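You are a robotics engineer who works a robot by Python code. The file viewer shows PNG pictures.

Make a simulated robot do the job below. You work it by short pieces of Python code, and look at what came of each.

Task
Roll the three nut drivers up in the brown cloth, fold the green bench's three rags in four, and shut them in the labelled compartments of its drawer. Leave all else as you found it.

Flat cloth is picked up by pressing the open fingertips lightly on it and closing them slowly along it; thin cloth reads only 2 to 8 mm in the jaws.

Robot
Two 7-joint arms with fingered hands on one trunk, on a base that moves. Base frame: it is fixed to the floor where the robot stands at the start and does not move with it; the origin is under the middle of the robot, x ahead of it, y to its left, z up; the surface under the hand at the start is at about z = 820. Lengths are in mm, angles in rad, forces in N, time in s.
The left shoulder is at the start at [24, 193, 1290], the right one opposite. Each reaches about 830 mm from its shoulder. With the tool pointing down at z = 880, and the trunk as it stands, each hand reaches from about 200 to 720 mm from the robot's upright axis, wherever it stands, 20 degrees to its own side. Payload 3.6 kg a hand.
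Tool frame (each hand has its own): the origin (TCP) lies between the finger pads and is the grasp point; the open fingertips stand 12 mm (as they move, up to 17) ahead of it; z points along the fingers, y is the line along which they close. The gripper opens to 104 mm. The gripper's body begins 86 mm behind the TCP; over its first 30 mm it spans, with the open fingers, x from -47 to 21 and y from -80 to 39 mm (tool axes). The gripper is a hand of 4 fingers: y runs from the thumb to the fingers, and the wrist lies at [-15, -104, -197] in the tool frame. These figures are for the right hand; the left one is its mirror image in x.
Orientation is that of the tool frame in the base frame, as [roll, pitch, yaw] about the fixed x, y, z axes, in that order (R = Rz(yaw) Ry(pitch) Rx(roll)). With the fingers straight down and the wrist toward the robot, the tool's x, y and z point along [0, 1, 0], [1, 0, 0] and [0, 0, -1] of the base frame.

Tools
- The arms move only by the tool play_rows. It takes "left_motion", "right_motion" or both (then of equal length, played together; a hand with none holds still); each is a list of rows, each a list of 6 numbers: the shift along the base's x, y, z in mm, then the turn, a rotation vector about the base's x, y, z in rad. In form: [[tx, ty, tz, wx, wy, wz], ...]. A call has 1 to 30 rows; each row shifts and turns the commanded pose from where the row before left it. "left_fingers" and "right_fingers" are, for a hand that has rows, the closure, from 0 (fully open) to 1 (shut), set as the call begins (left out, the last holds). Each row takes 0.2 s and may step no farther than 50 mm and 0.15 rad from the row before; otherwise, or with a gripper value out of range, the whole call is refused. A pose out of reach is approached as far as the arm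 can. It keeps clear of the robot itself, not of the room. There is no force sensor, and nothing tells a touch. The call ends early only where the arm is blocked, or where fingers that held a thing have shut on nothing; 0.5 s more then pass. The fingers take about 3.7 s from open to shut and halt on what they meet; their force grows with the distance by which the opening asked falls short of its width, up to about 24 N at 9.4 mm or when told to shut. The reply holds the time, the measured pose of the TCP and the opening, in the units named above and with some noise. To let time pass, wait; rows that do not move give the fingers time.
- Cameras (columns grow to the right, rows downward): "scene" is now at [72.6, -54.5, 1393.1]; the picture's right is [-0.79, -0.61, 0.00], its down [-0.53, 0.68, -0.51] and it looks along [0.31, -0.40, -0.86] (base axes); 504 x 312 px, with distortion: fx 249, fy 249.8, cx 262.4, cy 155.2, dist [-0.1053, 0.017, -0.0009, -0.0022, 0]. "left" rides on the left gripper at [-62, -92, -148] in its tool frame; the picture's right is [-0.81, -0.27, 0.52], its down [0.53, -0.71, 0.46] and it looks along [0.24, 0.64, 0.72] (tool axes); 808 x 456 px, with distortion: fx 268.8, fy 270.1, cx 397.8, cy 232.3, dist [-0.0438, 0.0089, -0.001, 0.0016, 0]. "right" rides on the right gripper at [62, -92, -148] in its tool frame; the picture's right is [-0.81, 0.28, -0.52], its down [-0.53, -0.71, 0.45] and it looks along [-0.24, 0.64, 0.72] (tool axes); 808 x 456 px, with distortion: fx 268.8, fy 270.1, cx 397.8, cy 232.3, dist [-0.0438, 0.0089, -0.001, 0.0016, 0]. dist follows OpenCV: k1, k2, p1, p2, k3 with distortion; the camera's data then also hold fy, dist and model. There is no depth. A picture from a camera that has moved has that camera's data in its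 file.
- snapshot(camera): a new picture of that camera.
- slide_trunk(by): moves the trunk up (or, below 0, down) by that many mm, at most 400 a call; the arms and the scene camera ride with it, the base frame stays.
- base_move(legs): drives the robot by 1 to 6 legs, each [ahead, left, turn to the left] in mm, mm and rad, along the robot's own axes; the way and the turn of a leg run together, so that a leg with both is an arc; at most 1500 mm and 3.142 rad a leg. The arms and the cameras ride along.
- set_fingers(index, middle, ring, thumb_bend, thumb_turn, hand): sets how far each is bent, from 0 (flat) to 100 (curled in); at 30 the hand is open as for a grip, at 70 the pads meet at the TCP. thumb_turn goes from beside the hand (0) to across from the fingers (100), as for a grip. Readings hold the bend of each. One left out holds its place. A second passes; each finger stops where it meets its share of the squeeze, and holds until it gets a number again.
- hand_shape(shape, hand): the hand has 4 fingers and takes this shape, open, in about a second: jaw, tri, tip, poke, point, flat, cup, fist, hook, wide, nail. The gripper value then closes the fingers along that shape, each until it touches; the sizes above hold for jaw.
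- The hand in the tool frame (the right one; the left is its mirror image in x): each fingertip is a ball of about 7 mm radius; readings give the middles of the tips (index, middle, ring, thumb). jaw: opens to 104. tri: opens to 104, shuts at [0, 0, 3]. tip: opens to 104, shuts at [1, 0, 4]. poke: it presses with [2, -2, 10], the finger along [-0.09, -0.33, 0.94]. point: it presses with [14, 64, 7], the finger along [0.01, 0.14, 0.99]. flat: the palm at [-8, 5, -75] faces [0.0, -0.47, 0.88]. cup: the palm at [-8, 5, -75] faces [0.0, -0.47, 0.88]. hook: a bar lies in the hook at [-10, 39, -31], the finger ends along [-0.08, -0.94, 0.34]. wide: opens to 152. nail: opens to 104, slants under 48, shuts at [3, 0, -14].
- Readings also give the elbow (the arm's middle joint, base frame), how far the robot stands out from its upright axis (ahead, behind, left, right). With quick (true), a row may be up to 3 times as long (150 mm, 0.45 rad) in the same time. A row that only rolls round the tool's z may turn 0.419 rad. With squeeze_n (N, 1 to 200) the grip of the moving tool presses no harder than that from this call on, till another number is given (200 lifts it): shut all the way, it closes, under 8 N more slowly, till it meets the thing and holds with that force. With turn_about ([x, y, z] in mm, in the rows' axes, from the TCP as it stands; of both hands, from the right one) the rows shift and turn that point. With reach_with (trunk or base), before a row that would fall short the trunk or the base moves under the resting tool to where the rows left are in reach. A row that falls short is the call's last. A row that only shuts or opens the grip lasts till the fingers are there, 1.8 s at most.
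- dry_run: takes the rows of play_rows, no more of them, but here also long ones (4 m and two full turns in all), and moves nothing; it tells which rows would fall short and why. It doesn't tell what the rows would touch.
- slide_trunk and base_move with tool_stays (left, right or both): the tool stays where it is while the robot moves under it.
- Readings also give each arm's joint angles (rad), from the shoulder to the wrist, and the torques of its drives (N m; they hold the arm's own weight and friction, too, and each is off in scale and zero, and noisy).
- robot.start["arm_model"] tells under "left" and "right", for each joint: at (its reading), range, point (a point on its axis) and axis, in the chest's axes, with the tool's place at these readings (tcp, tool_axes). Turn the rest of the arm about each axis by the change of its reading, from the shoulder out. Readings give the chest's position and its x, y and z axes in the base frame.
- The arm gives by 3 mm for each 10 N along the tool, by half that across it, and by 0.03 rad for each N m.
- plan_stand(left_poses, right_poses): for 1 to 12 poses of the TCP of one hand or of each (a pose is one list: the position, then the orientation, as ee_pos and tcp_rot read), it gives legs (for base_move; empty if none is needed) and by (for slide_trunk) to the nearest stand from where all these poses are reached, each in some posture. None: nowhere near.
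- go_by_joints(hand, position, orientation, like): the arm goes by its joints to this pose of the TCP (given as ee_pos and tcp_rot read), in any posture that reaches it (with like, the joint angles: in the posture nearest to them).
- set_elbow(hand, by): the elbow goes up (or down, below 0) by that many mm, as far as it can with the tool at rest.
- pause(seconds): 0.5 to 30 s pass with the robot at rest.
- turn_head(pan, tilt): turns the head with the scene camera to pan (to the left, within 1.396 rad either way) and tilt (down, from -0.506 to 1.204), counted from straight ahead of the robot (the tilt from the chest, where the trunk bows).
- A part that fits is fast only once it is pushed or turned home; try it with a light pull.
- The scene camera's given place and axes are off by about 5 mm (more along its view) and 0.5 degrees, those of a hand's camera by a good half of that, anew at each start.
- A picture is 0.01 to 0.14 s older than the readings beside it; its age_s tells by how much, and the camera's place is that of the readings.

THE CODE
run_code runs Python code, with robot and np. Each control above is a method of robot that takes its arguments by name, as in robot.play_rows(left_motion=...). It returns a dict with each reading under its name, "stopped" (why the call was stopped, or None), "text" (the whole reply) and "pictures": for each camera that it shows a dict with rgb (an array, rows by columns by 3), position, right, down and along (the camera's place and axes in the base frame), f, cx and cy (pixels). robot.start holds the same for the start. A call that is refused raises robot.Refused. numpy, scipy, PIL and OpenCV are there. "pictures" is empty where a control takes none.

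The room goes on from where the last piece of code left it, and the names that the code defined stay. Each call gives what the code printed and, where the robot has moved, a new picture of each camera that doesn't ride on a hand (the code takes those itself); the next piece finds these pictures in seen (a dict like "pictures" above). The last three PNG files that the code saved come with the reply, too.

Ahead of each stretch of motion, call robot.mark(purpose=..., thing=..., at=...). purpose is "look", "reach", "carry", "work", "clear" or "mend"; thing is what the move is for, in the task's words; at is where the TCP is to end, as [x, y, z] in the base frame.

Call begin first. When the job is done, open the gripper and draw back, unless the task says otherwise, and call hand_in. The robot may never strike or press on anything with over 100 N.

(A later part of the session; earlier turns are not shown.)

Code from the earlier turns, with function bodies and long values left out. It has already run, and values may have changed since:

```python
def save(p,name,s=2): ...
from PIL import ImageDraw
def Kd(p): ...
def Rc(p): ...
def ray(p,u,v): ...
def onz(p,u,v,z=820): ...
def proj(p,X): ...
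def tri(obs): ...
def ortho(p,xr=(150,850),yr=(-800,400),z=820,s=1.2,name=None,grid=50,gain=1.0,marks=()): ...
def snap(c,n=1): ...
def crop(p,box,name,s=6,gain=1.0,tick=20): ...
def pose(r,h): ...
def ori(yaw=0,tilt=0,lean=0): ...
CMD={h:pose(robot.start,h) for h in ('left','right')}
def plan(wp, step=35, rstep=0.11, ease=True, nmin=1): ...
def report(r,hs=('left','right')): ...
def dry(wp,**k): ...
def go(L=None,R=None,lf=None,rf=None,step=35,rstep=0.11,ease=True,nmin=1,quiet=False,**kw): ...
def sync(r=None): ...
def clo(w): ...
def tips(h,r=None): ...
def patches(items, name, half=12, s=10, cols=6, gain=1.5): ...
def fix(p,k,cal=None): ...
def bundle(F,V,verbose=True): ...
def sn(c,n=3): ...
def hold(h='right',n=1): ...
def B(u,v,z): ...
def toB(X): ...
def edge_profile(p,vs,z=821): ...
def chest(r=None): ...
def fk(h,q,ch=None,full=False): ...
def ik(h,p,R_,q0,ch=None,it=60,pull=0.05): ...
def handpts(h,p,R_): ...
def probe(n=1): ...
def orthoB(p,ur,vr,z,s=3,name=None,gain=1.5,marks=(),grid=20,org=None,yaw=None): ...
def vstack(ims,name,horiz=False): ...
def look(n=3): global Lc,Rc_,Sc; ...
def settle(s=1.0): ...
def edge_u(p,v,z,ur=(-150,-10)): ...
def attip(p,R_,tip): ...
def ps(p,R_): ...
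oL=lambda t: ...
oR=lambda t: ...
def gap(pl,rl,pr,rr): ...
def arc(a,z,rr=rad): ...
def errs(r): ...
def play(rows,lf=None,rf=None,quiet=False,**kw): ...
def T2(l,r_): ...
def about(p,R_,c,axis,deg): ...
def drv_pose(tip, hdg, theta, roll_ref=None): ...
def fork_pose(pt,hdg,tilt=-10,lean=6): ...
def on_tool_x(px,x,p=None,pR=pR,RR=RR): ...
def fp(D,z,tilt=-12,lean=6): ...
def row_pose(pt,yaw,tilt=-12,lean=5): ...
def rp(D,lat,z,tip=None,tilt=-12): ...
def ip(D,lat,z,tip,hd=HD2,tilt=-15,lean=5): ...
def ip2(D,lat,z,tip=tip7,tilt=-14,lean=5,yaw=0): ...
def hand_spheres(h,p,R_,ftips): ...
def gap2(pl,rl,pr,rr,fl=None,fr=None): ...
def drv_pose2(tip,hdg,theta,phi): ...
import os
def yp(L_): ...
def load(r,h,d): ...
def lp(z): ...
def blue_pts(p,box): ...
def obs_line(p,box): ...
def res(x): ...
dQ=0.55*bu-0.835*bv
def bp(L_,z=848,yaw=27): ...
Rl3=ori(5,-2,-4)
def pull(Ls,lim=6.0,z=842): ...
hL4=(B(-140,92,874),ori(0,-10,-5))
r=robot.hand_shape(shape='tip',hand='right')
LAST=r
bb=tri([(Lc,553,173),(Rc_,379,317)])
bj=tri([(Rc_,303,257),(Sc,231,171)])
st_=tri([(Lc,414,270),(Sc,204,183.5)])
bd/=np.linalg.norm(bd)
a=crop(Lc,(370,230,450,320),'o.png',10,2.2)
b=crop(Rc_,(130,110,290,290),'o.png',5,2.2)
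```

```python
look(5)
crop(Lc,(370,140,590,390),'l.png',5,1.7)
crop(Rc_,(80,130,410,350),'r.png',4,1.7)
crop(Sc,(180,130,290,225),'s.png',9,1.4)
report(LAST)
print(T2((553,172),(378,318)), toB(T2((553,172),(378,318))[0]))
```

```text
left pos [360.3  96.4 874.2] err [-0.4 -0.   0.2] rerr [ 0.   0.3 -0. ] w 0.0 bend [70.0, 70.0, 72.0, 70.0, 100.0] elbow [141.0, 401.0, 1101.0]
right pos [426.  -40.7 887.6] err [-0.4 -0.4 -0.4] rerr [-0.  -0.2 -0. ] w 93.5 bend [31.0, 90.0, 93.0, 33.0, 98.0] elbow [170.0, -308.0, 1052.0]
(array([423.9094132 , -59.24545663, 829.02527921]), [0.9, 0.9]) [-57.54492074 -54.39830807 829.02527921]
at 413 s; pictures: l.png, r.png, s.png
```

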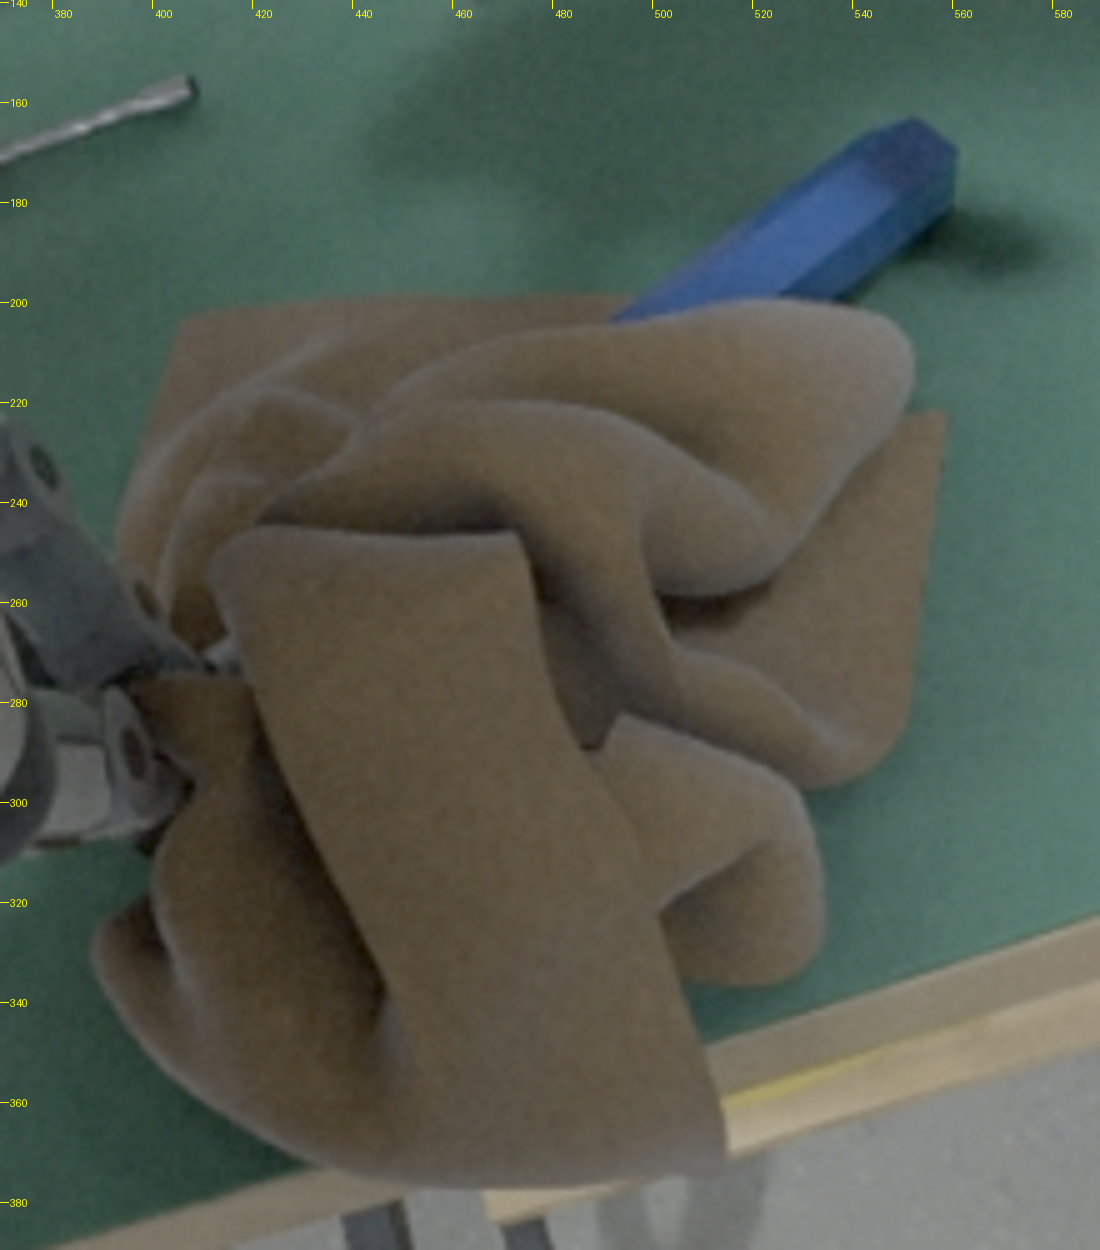

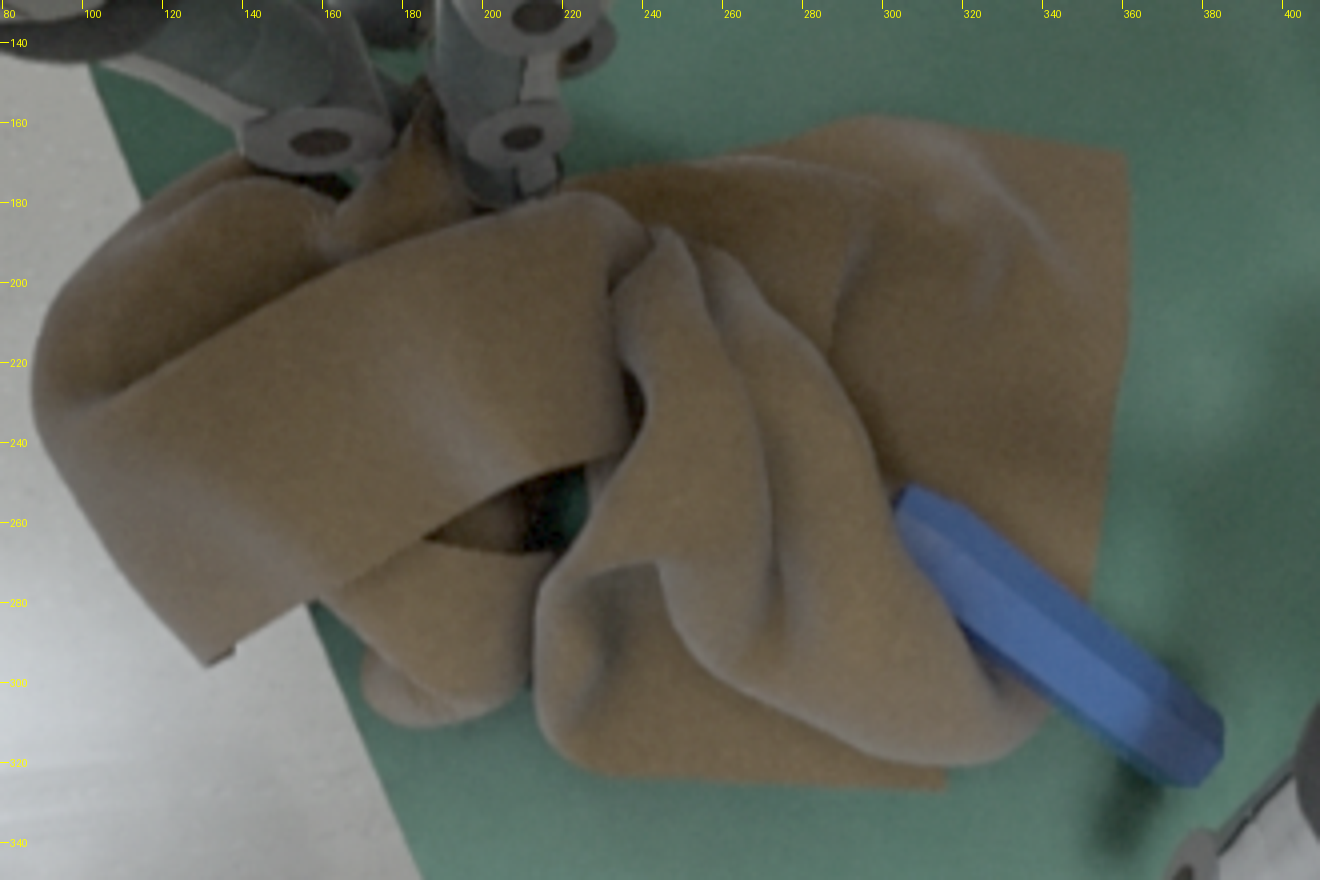

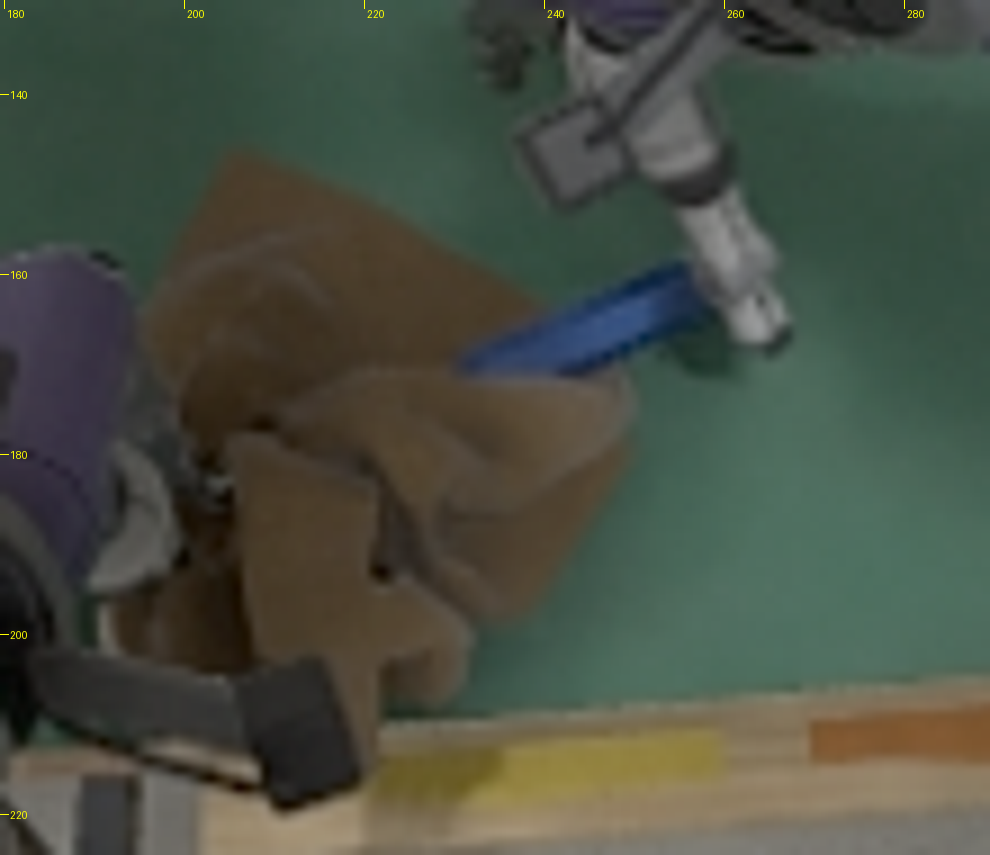

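```python
Bt=T2((553,174),(378,318))[0]; print('butt',toB(Bt))
So=tri([(Lc,413,270),(Sc,203.3,183)]); print('socket',toB(So[0]),So[1],np.linalg.norm(So[0]-Bt))
r_=ray(Rc_,305,256); o=Rc_['position']
for t in np.arange(150,300,10):
    X=o+t*r_; d=(X-Bt)/np.linalg.norm(X-Bt); tip=Bt+163*d
    print(t,toB(X).round(),round(np.linalg.norm(X-Bt)),'tipL',proj(Lc,tip).round(),'tipS',proj(Sc,tip).round(),'jL',proj(Lc,X).round(),'jS',proj(Sc,X).round(),toB(tip).round())
for nm,l,r2 in [('corner far-left',(406,203),(361,168)),('corner right',(558,222),(315,326)),('strip corner',(514,376),(130,295)),('lip end',(552,210),(338,310)),('conv',(420,246),(242,187)),('strip kink',(473,246),(236,240))]:
    X,e=T2(l,r2); print(nm,toB(X).round(),e)
print(toB(Lc['position']),toB(Rc_['position']),toB(Sc['position']))
```

```text
butt [-55.69607798 -54.88128641 825.0823972 ]
socket [-133.50764181   76.5806606   870.77556397] [0.3, 0.3] 159.45139844677036
150 [-114.    2.  906.] 115 tipL [445. 163.] tipS [220. 169.] jL [493. 168.] jS [233. 167.] [-139.   26.  940.]
160 [-111.    4.  896.] 108 tipL [435. 182.] tipS [217. 172.] jL [492. 178.] jS [232. 168.] [-140.   34.  933.]
170 [-108.    6.  887.] 102 tipL [426. 202.] tipS [213. 174.] jL [492. 187.] jS [232. 169.] [-140.   43.  925.]
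180 [-105.    8.  878.] 96 tipL [419. 221.] tipS [210. 176.] jL [491. 196.] jS [232. 170.] [-140.   52.  915.]
190 [-102.   10.  869.] 91 tipL [413. 240.] tipS [207. 179.] jL [490. 204.] jS [231. 170.] [-139.   62.  903.]
200 [-99.  12. 859.] 87 tipL [410. 256.] tipS [204. 181.] jL [489. 211.] jS [231. 171.] [-138.   71.  889.]
210 [-96.  14. 850.] 84 tipL [408. 271.] tipS [202. 183.] jL [489. 217.] jS [230. 172.] [-135.   79.  873.]
220 [-93.  16. 841.] 82 tipL [410. 282.] tipS [200. 185.] jL [488. 224.] jS [230. 173.] [-131.   87.  856.]
230 [-90.  18. 831.] 81 tipL [413. 290.] tipS [200. 186.] jL [488. 229.] jS [230. 174.] [-125.   92.  837.]
240 [-87.  20. 822.] 82 tipL [419. 296.] tipS [201. 187.] jL [487. 234.] jS [229. 174.] [-119.   95.  819.]
250 [-84.  22. 813.] 83 tipL [425. 298.] tipS [202. 188.] jL [487. 239.] jS [229. 175.] [-112.   96.  801.]
260 [-81.  24. 803.] 86 tipL [432. 299.] tipS [204. 188.] jL [486. 244.] jS [229. 176.] [-104.   95.  784.]
270 [-78.  26. 794.] 90 tipL [438. 299.] tipS [206. 188.] jL [486. 248.] jS [228. 176.] [-97.  92. 769.]
280 [-75.  28. 785.] 95 tipL [445. 298.] tipS [208. 188.] jL [486. 252.] jS [228. 177.] [-90.  89. 755.]
290 [-72.  30. 775.] 100 tipL [451. 296.] tipS [211. 187.] jL [485. 256.] jS [228. 178.] [-83.  84. 744.]
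corner far-left [ 13.  90. 819.] [0.8, 0.8]
corner right [-105.  -34.  821.] [0.9, 0.9]
strip corner [-199.   42.  815.] [0.5, 0.5]
lip end [-82. -35. 814.] [2.9, 2.9]
conv [-121.   66.  877.] [0.6, 0.6]
strip kink [-137.   33.  874.] [0.6, 0.6]
[-252.47589107   24.34996825 1010.42912965] [-159.40643167  -28.40759176 1045.59859392] [-406.04195733  -50.54953701 1399.51108045]
at 413 s; pictures: none, as the robot has not moved
```

```python
Bt=B(-55.7,-54.9,828); Tp=B(-133.5,76.6,870.8); dB=(Tp-Bt)/np.linalg.norm(Tp-Bt); J=Bt+88*dB
print(toB(J),np.degrees(np.arctan2(dB[1],dB[0])),np.degrees(np.arcsin(dB[2])))
print(LAST['right_fingertips'],LAST['left_fingertips'])
pR=Bt+97*dB-np.array([0,0,4])
ft=np.array([[2,18,4],[-11,20,-30],[-27,20,-30],[0,-18,3]])
for yl,tl,ll in [(0,-10,-5),(-15,-10,-5),(-25,-10,-5),(0,-22,-5),(-15,-20,-10),(-15,-10,-15)]:
    print((yl,tl,ll),[ (yr,tr,lr,gap2(CMD['left'][0],ori(yl,tl,ll),pR,ori(yr,tr,lr),None,ft)) for yr,tr,lr in [(23,6,0),(23,12,0),(27,6,10),(23,6,15)]])
```

```text
[-98.84802115  18.03013857 851.73695765] 113.31004367542289 15.648686154238838
[[-0.2, 58.8, 2.5], [-9.4, -3.8, -42.8], [-25.0, -7.0, -51.8], [-0.5, -58.5, 2.3]] [[-4.9, 2.0, 4.2], [10.5, 6.3, 4.7], [27.3, -0.2, 0.1], [4.4, -6.6, 3.1]]
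(0, -10, -5) [(23, 6, 0, (np.float64(7.3), 28, 28)), (23, 12, 0, (np.float64(6.6), 17, 28)), (27, 6, 10, (np.float64(23.1), 28, 28)), (23, 6, 15, (np.float64(31.2), 28, 28))]
(-15, -10, -5) [(23, 6, 0, (np.float64(21.2), 28, 28)), (23, 12, 0, (np.float64(19.7), 17, 28)), (27, 6, 10, (np.float64(46.8), 28, 28)), (23, 6, 15, (np.float64(55.6), 28, 28))]
(-25, -10, -5) [(23, 6, 0, (np.float64(33.5), 4, 16)), (23, 12, 0, (np.float64(27.6), 16, 28)), (27, 6, 10, (np.float64(52.5), 4, 16)), (23, 6, 15, (np.float64(57.7), 1, 2))]
(0, -22, -5) [(23, 6, 0, (np.float64(16.2), 17, 28)), (23, 12, 0, (np.float64(15.9), 16, 28)), (27, 6, 10, (np.float64(48.1), 16, 28)), (23, 6, 15, (np.float64(54.9), 16, 28))]
(-15, -20, -10) [(23, 6, 0, (np.float64(40.8), 16, 28)), (23, 12, 0, (np.float64(33.6), 16, 28)), (27, 6, 10, (np.float64(56.4), 1, 2)), (23, 6, 15, (np.float64(59.8), 0, 0))]
(-15, -10, -15) [(23, 6, 0, (np.float64(31.7), 28, 28)), (23, 12, 0, (np.float64(39.2), 28, 28)), (27, 6, 10, (np.float64(54.1), 1, 2)), (23, 6, 15, (np.float64(59.3), 1, 2))]
at 413 s; pictures: none, as the robot has not moved
```

```python
Rb=ori(23.5,6,12); zb=Rb.apply([0,0,1])
def onb(s,dz=0,dy=0):
    # TCP such that the ball centres lie dz below the axis at s from the butt, dy to the far side
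    return Bt+s*dB+(dz-3.5)*zb+dy*Rb.apply([0,1,0])
p1=onb(58,-26)
print(toB(p1))
robot.mark(purpose='mend',thing='blue nut driver',at=list(map(float,p1)))
r=go(R=[(p1,Rb)],L=[(CMD['left'][0],ori(-10,-10,-5))],rf=clo(32),step=8,nmin=10)
r=play(hold('right',2))
report(r); print(r['right_fingertips'])
look(5)
def mk(p,pts,box,name,s,gain=1.7):
    I=crop(p,box,name,s,gain); D=ImageDraw.Draw(I)
    for X in pts:
        u,v=proj(p,np.array(X)); a,b=(u-box[0]+.5)*s,(v-box[1]+.5)*s; D.ellipse([a-3,b-3,a+3,b+3],outline=(255,0,255))
    I.save(name); return I
ax=[Bt+s*dB for s in (0,44,88,97,143,163)]
tp=tips('right')
mk(Lc,ax+[tp[0],tp[3]],(370,100,620,340),'l.png',5)
mk(Rc_,ax+[tp[0],tp[3]],(250,170,500,380),'r.png',5)
```

```text
[-78.40710755 -10.55632222 872.34209457]
left pos [360.8  96.4 873.7] err [ 0.1 -0.  -0.3] rerr [ 0.1 -0.2  0. ] w 0.0 bend [70.0, 70.0, 72.0, 70.0, 100.0] elbow [138.0, 416.0, 1117.0]
right pos [409.  -13.8 873.1] err [ 0.2 -0.7  0.8] rerr [-0.1  0.2  0.1] w 31.1 bend [57.0, 93.0, 95.0, 57.0, 100.0] elbow [152.0, -302.0, 1037.0]
["left joints allow a turn about the tool's z of: [4.189, -1.222]", "right joints allow a turn about the tool's z of: [1.396, -2.269]"]
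right pos [408.9 -13.8 873.1] err [ 0.1 -0.7  0.8] rerr [-0.1  0.2  0.1] w 31.1 bend [57.0, 93.0, 95.0, 57.0, 100.0] elbow [152.0, -302.0, 1037.0]
["right joints allow a turn about the tool's z of: [1.396, -2.269]"]
left pos [360.9  96.4 873.7] err [ 0.2 -0.  -0.3] rerr [ 0.1 -0.2  0. ] w 0.0 bend [70.0, 70.0, 72.0, 70.0, 100.0] elbow [138.0, 416.0, 1117.0]
right pos [408.9 -13.8 873.1] err [ 0.1 -0.7  0.8] rerr [-0.1  0.2  0.1] w 31.1 bend [57.0, 93.0, 95.0, 57.0, 100.0] elbow [152.0, -302.0, 1037.0]
["right joints allow a turn about the tool's z of: [1.396, -2.269]"]
[[0.1, 22.5, 3.7], [-8.6, -3.7, -47.3], [-25.2, -7.1, -54.7], [0.1, -23.4, 2.8]]
at 417 s; pictures: scene, l.png, r.png
```

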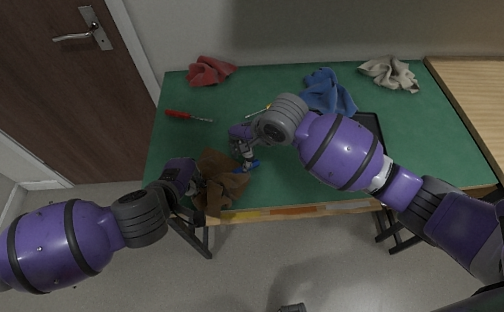

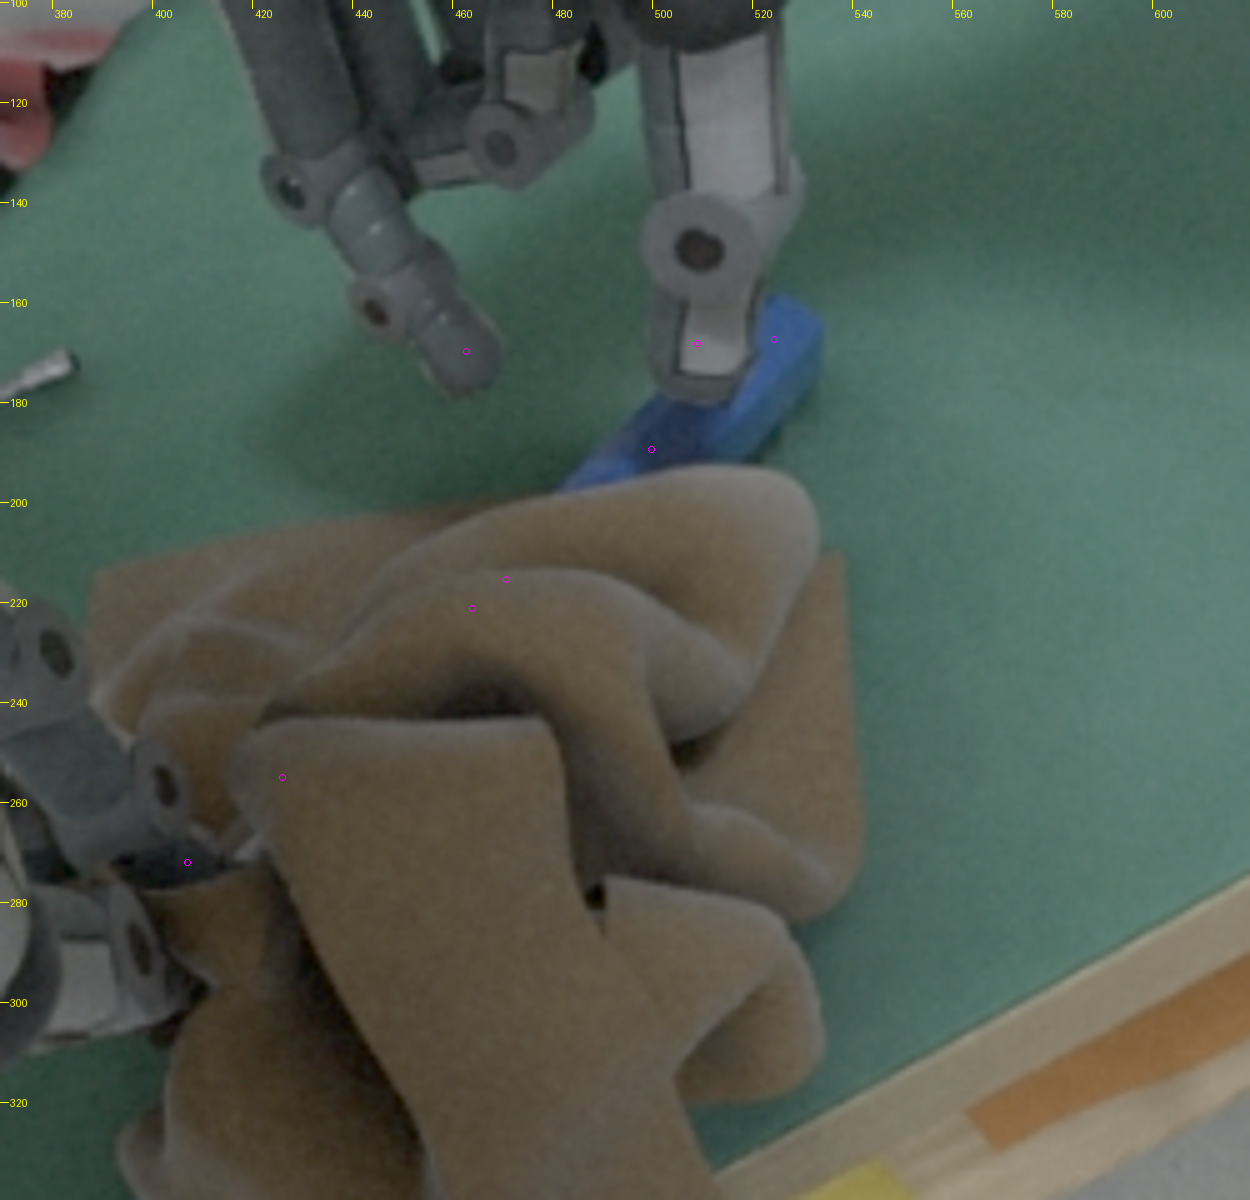

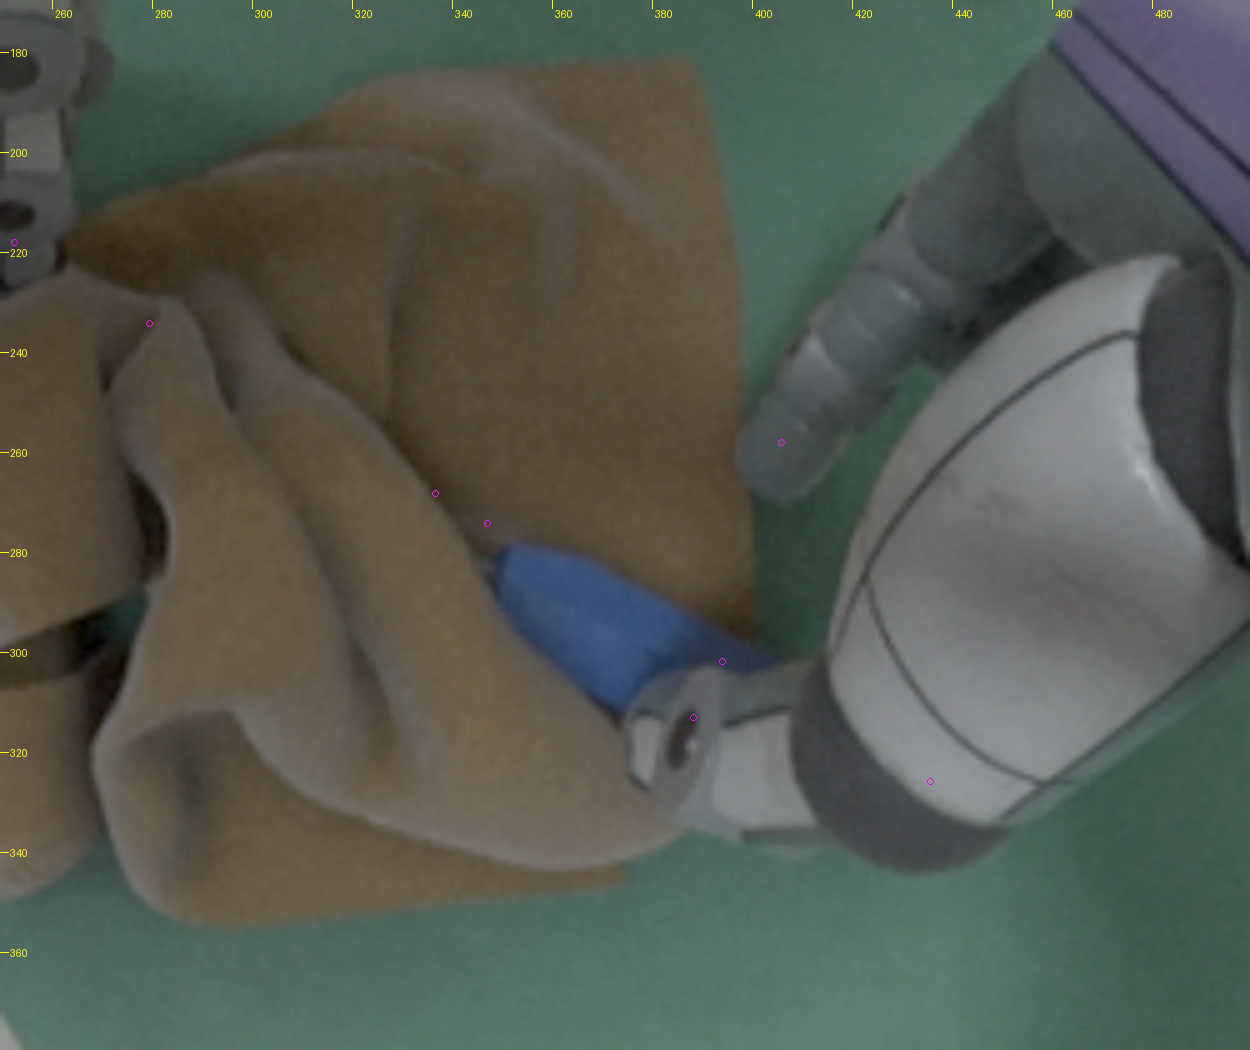

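```python
def tri_rays(L):
    A=np.zeros((3,3));b=np.zeros(3);Ms=[]
    for o_,d_ in L:
        M=np.eye(3)-np.outer(d_,d_);A+=M;b+=M@o_;Ms.append((M,o_))
    X=np.linalg.solve(A,b); return X,[round(float(np.linalg.norm(M@(X-o_))),1) for M,o_ in Ms]
X,e=tri_rays([(o,r_),(Rc_['position'],ray(Rc_,349,284))]); print(toB(X),e)
r2=ray(Rc_,349,284)
for t in np.arange(160,230,5):
    X=Rc_['position']+t*r2; print(t,toB(X).round(1),round(np.linalg.norm(X-Bt),1),proj(Lc,X).round(),proj(Sc,X).round(1))
crop(Sc,(195,135,275,200),'s.png',12,1.5)
```

```text
[-142.31842752  -15.18562858  987.60362319] [1.7, 1.7]
160 [-114.1    3.6  891.3] 104.2 [481. 178.] [232.9 169.8]
165 [-112.7    4.5  886.6] 101.1 [481. 183.] [232.7 170.3]
170 [-111.2    5.4  881.9] 98.1 [481. 187.] [232.5 170.8]
175 [-109.8    6.3  877.2] 95.4 [481. 192.] [232.4 171.2]
180 [-108.3    7.2  872.5] 92.8 [480. 196.] [232.2 171.7]
185 [-106.9    8.   867.8] 90.4 [480. 200.] [232.1 172.1]
190 [-105.4    8.9  863.1] 88.2 [480. 204.] [231.9 172.6]
195 [-104.     9.8  858.4] 86.3 [480. 208.] [231.8 173. ]
200 [-102.5   10.7  853.7] 84.6 [480. 211.] [231.6 173.4]
205 [-101.1   11.6  849. ] 83.2 [480. 215.] [231.5 173.8]
210 [-99.6  12.5 844.3] 82.1 [480. 218.] [231.3 174.2]
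215 [-98.2  13.4 839.6] 81.2 [480. 221.] [231.2 174.6]
220 [-96.7  14.3 834.9] 80.7 [480. 224.] [231.1 175. ]
225 [-95.2  15.2 830.2] 80.5 [479. 227.] [230.9 175.4]
at 417 s; pictures: s.png
```

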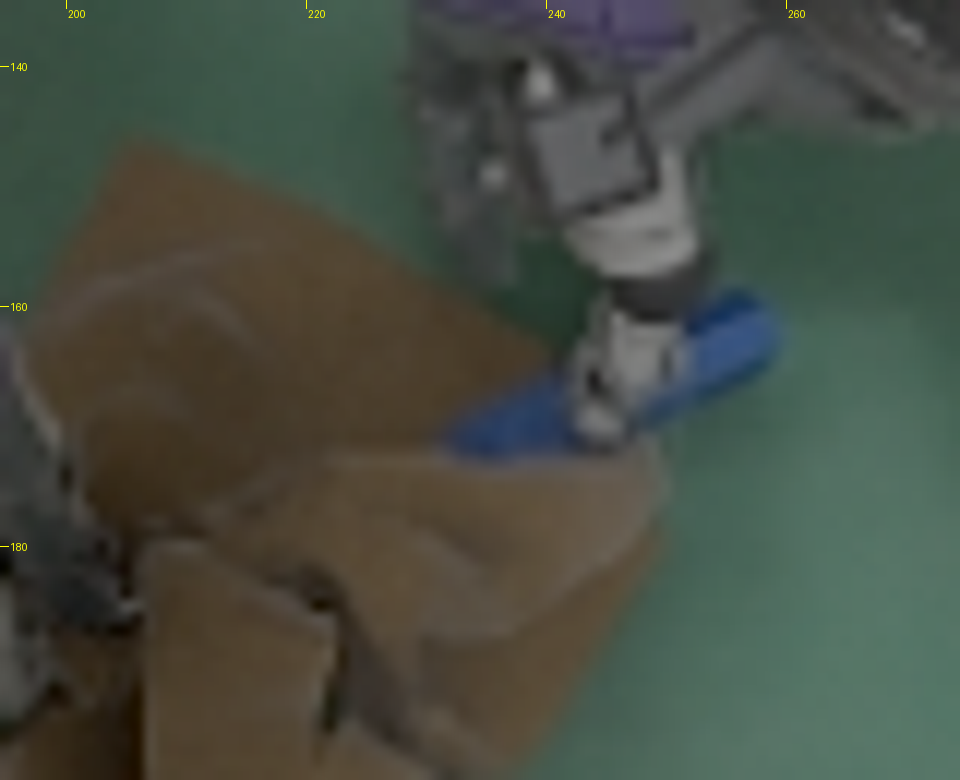

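```python
Bt=B(-56,-56,828); J=B(-101.5,11.3,850); dB=(J-Bt)/np.linalg.norm(J-Bt); print(np.linalg.norm(J-Bt))
Rb=ori(26,6,12); zb=Rb.apply([0,0,1])
pa=onb(52,0,3); pb=onb(72,1,11); pc=onb(93,3,14)
print(toB(pa),toB(pc),gap2(*CMD['left'],pc,Rb))
robot.mark(purpose='mend',thing='blue nut driver',at=list(map(float,pc)))
r=go(R=[(pa,Rb),(pb,Rb),(pc,Rb)],step=6)
look(5)
ax=[Bt+s*dB for s in (0,44,84,93,143,163)]
tp=tips('right')
mk(Lc,ax+[tp[0],tp[3]],(370,120,590,320),'l.png',5)
mk(Rc_,ax+[tp[0],tp[3]],(280,190,500,370),'r.png',5)
crop(Sc,(195,135,275,200),'s.png',12,1.5)
```

```text
84.16376892701517
[-80.91955607 -13.19285575 844.68372401] [-94.53997401  25.95112177 851.33274396] (np.float64(50.6), 28, 28)
right pos [397.1  24.8 852.2] err [-0.3 -0.4  0.9] rerr [-0.2  0.  -0.1] w 31.4 bend [57.0, 93.0, 95.0, 58.0, 100.0] elbow [151.0, -274.0, 1026.0]
["right joints allow a turn about the tool's z of: [1.745, -1.92]"]
at 421 s; pictures: scene, l.png, r.png, s.png
```

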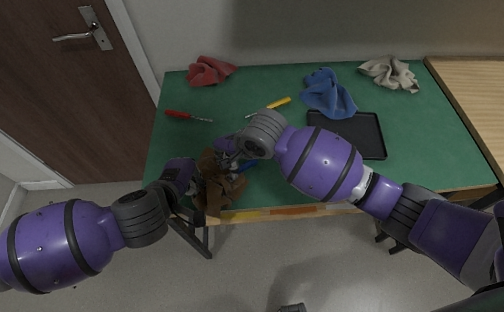

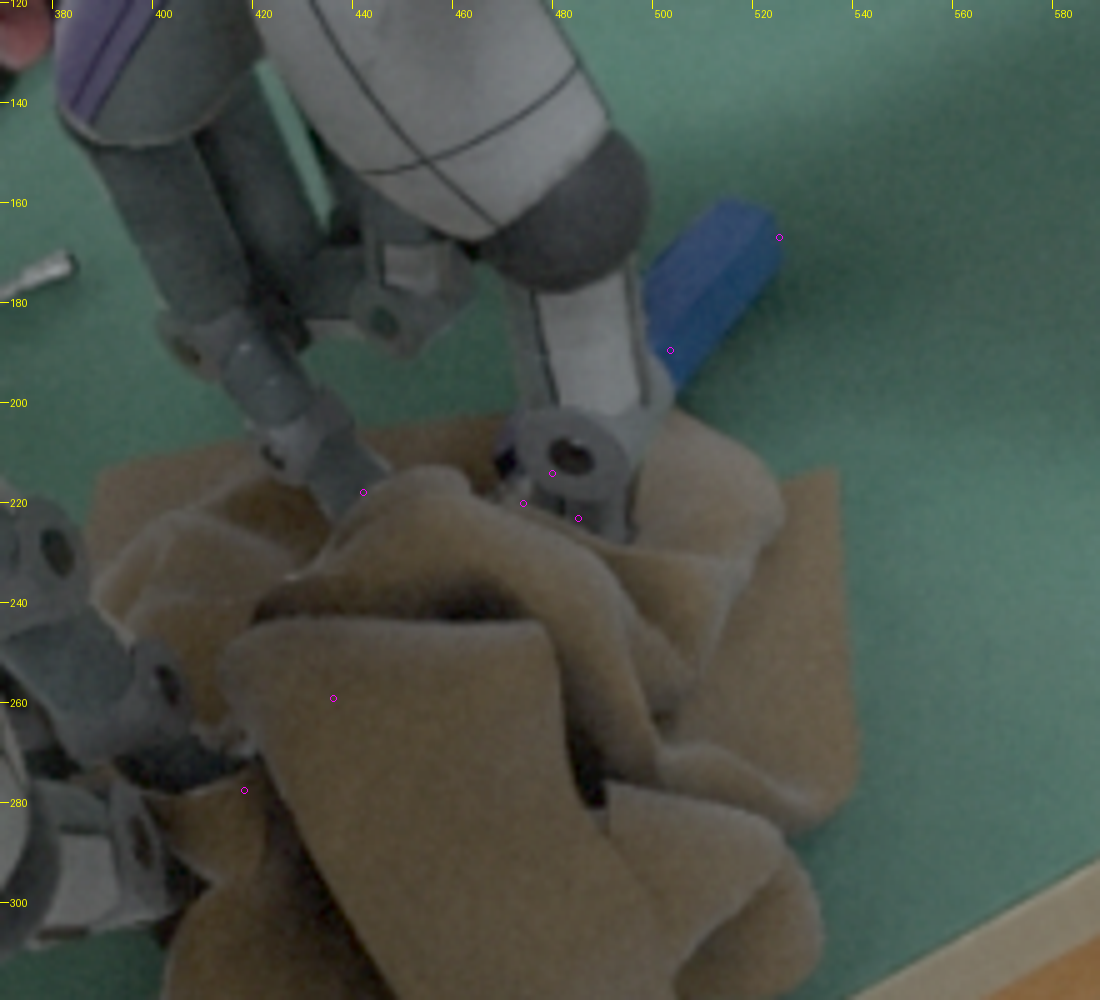

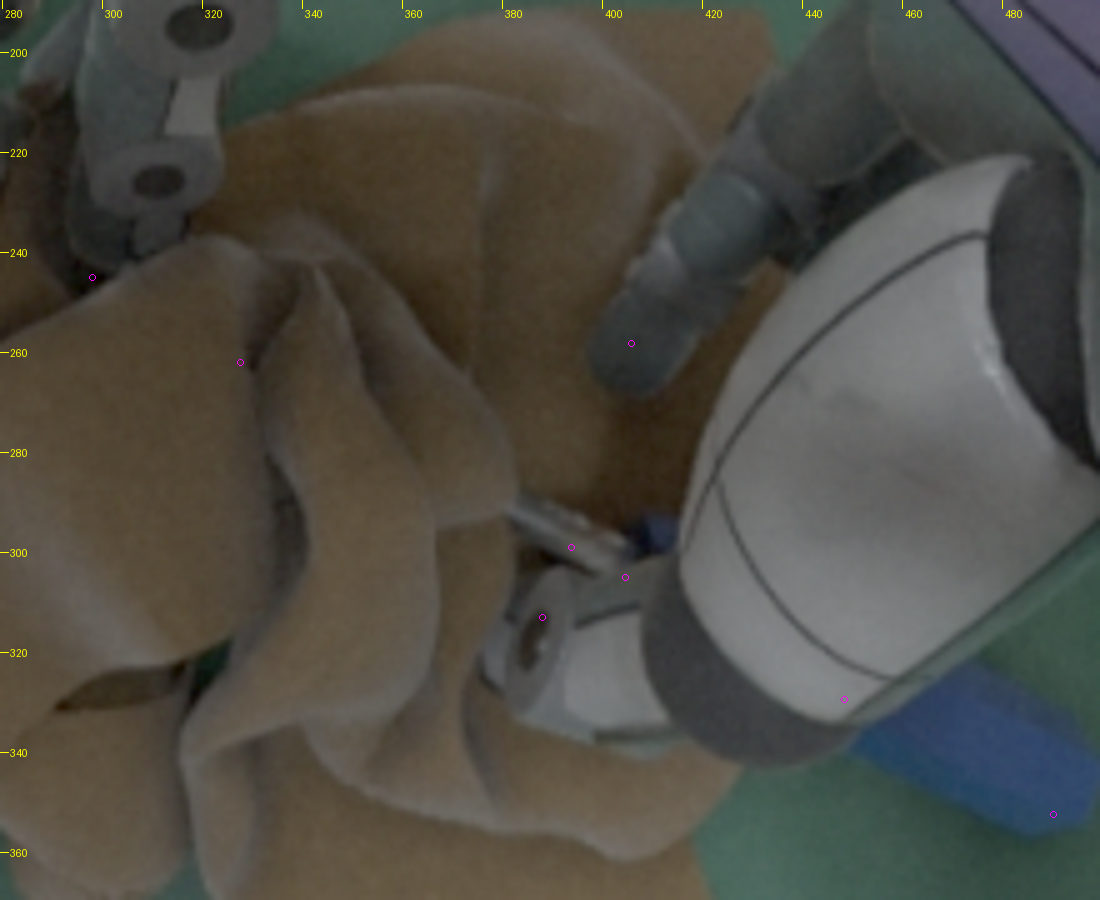

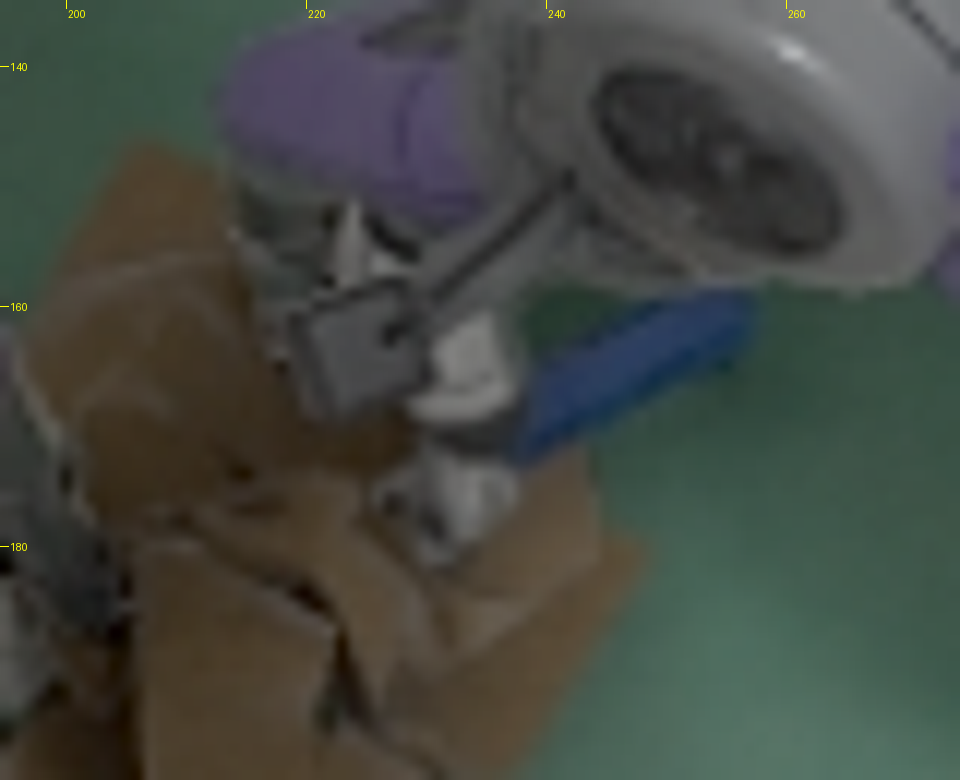

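```python
pR,RR=pose(LAST,'right')
for l,r2 in [((474,215),(405,301)),((473,216),(404,301)),((476,213),(405,301))]:
    X,e=T2(l,r2); print(toB(X).round(1),e,RR.inv().apply(X-pR).round(1))
# shaft plane from the right camera
for px in [(405,301),(393,295),(383,290)]:
    d=RR.inv().apply(ray(Rc_,*px)); c=RR.inv().apply(Rc_['position']-pR)
    print(px,[(z,(c+d*(z-c[2])/d[2])[:2].round(1).tolist()) for z in (-8,-4,0,4)])
crop(Lc,(450,190,510,240),'l.png',16,2.0,10); crop(Rc_,(370,275,430,325),'r.png',16,2.0,10)
```

```text
[-98.6  14.2 849.4] [1.2, 1.2] [-8.  -9.1  2.2]
[-99.   15.  849.1] [1.5, 1.5] [-7.3 -8.9  2.6]
[-100.3   13.3  852.2] [0.2, 0.2] [ -7.4 -11.2  -0.3]
(405, 301) [(-8, [-3.9, -15.8]), (-4, [-5.7, -13.5]), (0, [-7.6, -11.3]), (4, [-9.5, -9.0])]
(393, 295) [(-8, [5.2, -16.4]), (-4, [3.6, -14.1]), (0, [2.0, -11.9]), (4, [0.3, -9.6])]
(383, 290) [(-8, [12.6, -16.9]), (-4, [11.2, -14.6]), (0, [9.7, -12.4]), (4, [8.3, -10.2])]
at 421 s; pictures: l.png, r.png
```

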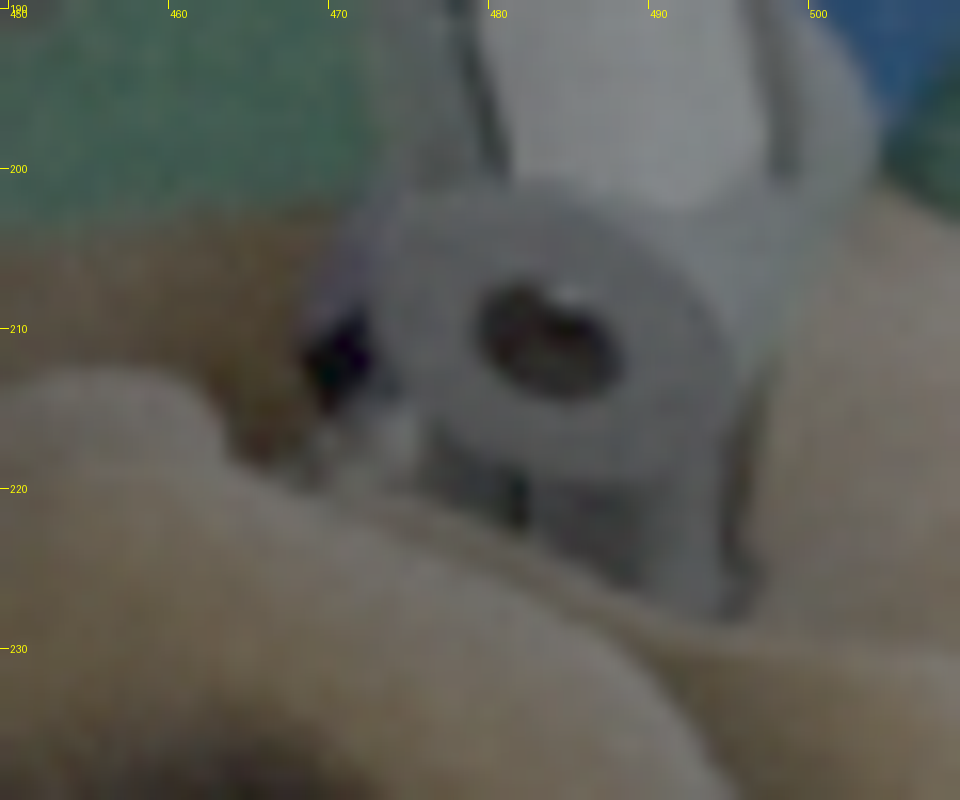

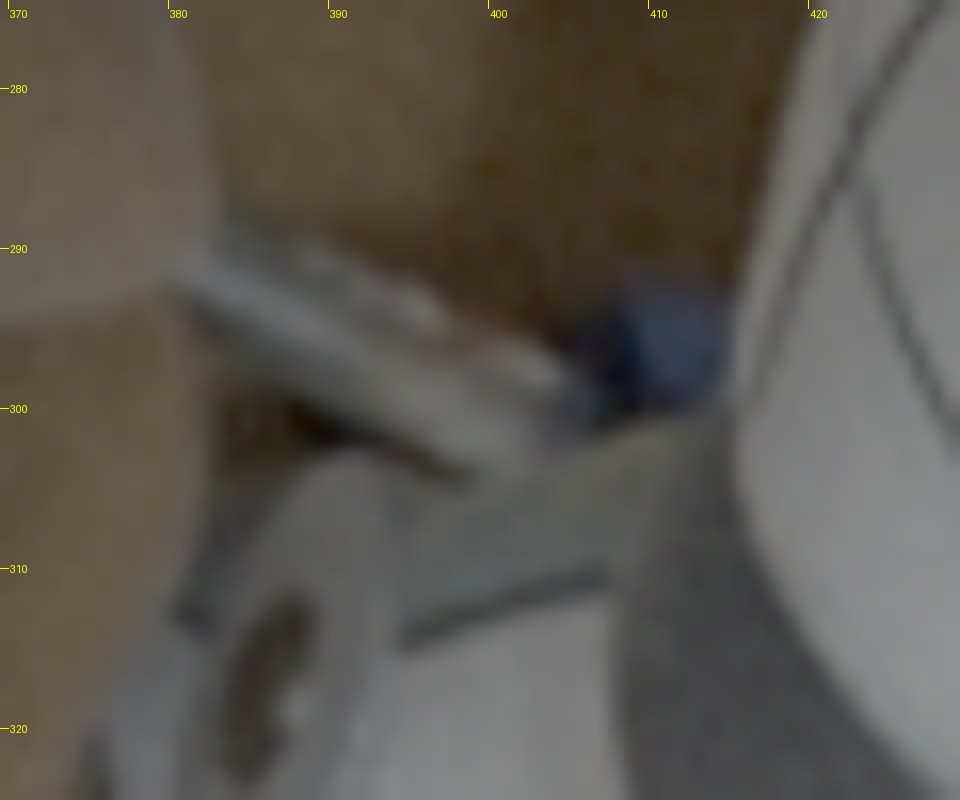

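```python
pc2=CMD['right'][0]+Rb.apply([1.5,-5,5]); pc3=CMD['right'][0]+Rb.apply([1.5,-10,5])
robot.mark(purpose='mend',thing='blue nut driver',at=list(map(float,pc3)))
r=go(R=[(pc2,Rb)],step=4,rf=clo(22),nmin=2,quiet=True)
r=go(R=[(pc3,Rb)],step=2,rf=1.0,nmin=3,squeeze_n=22,quiet=True)
r=play(hold('right',4)); print(r['right_fingertips'])
look(5)
tp=tips('right')
mk(Lc,[tp[0],tp[3]],(370,120,590,320),'l.png',5)
mk(Rc_,[tp[0],tp[3]],(280,190,500,370),'r.png',5)
```

```text
right pos [386.9  23.1 848.9] err [-0.1  0.3  1.1] rerr [-0.2  0.  -0.1] w 0.0 bend [67.0, 100.0, 100.0, 70.0, 100.0] elbow [144.0, -278.0, 1023.0]
["right joints allow a turn about the tool's z of: [1.571, -2.094]"]
[[1.1, 6.3, 4.9], [-9.6, -4.4, -56.9], [-25.7, -4.1, -65.2], [-0.4, -7.5, 3.8]]
at 424 s; pictures: scene, l.png, r.png
```

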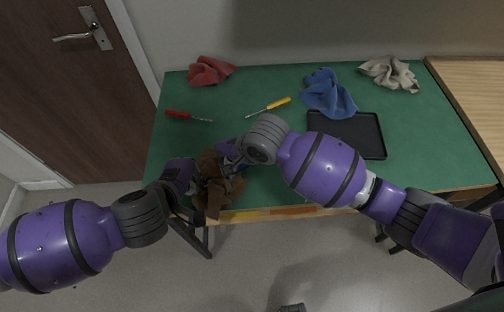

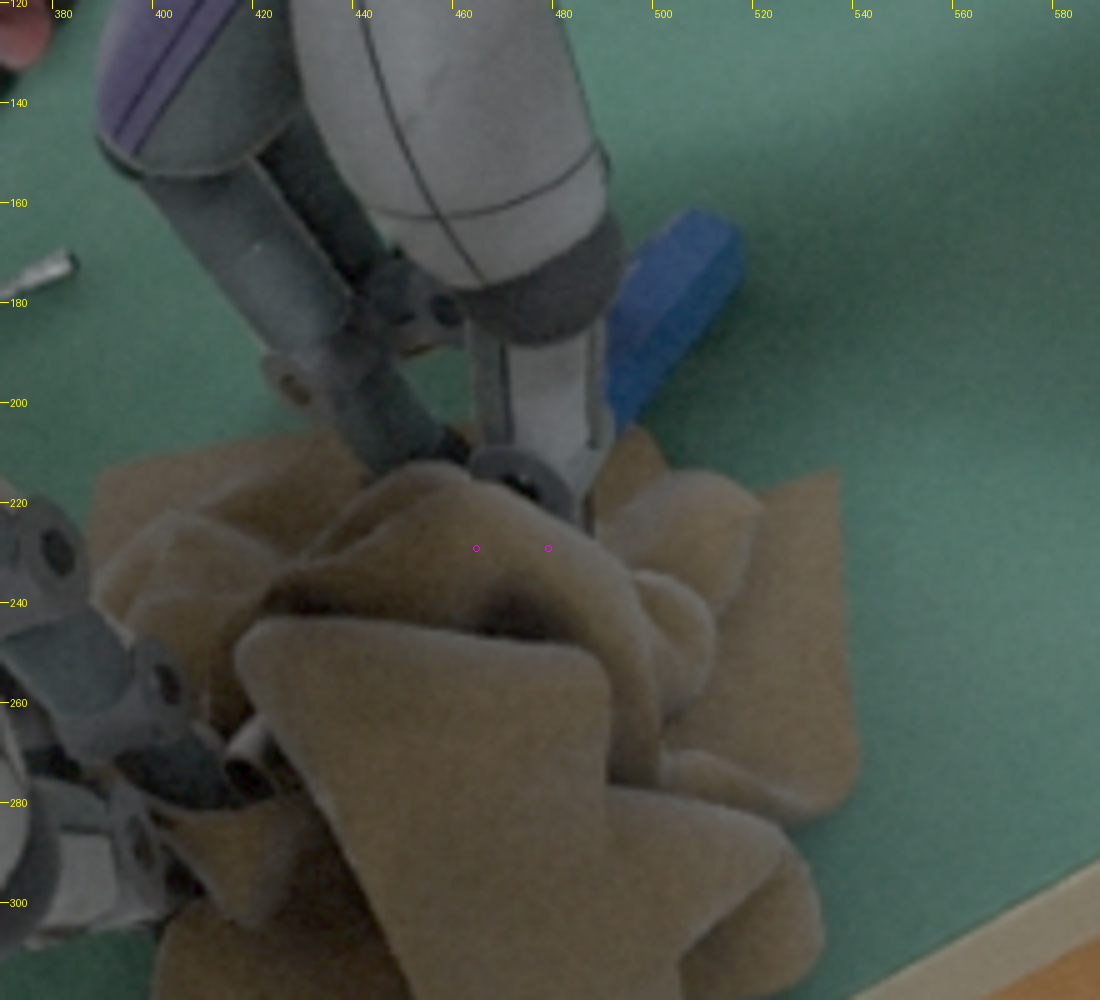

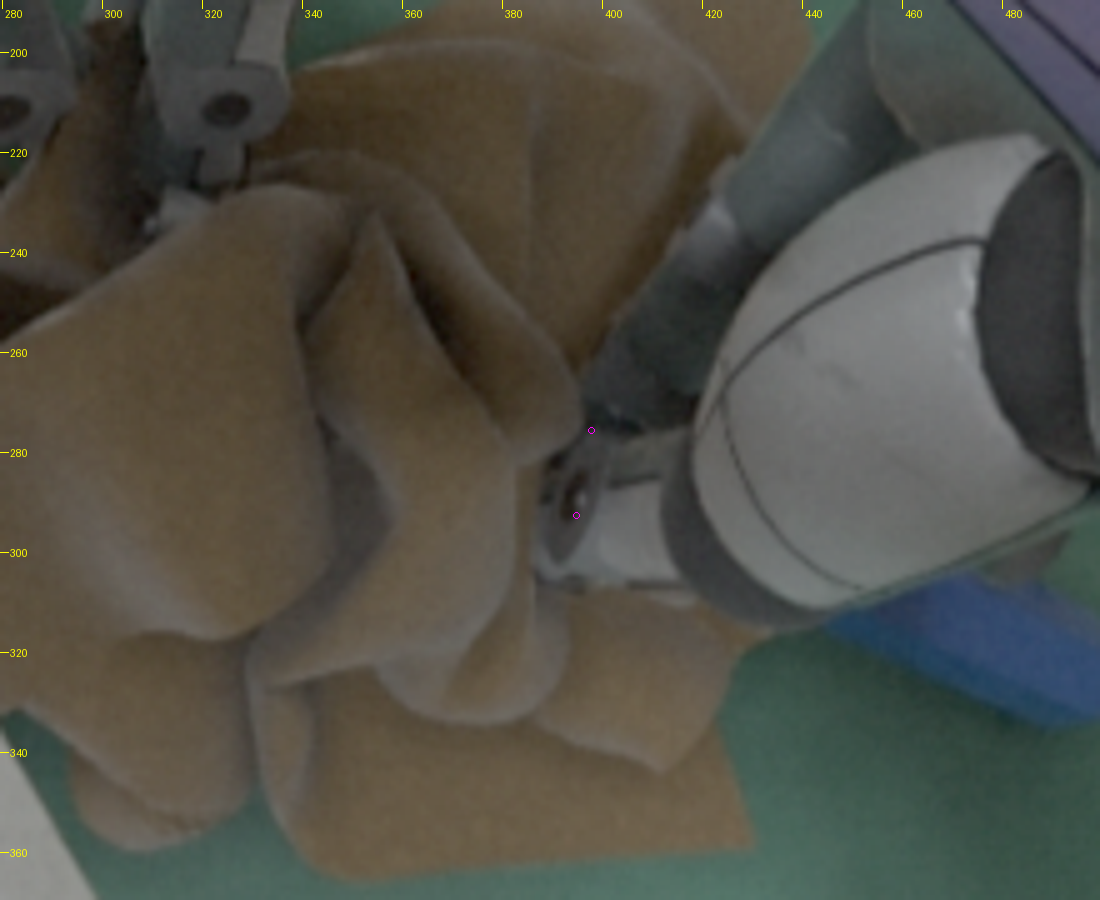

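```python
p=CMD['right'][0]+22*dQ+np.array([0,0,14]); Rb2=ori(26,6,6)
robot.mark(purpose='mend',thing='blue nut driver',at=list(map(float,p)))
r=go(R=[(p,Rb2)],L=[(B(-140,92,864),CMD['left'][1])],step=5); print(r['right_fingertips'])
look(5)
tp=tips('right')
mk(Lc,[tp[0],tp[3]],(370,110,590,320),'l.png',5)
mk(Rc_,[tp[0],tp[3]],(240,180,520,380),'r.png',4)
crop(Sc,(195,135,275,200),'s.png',12,1.5)
```

```text
left pos [361.4  93.1 865.9] err [ 0.7 -3.3  1.9] rerr [-0.5 -0.3 -0.1] w 0.0 bend [68.0, 70.0, 72.0, 70.0, 100.0] elbow [140.0, 414.0, 1115.0]
right pos [394.9   5.4 862.4] err [-1.7  2.3  0.6] rerr [ 0.1  0.1 -0.1] w 0.0 bend [67.0, 100.0, 100.0, 70.0, 100.0] elbow [152.0, -284.0, 1030.0]
["left joints allow a turn about the tool's z of: [4.189, -1.047]", "right joints allow a turn about the tool's z of: [1.745, -2.269]"]
[[1.1, 6.3, 4.9], [-9.2, -2.7, -57.9], [-25.3, -3.6, -65.4], [-0.2, -8.3, 3.9]]
at 426 s; pictures: scene, l.png, r.png, s.png
```

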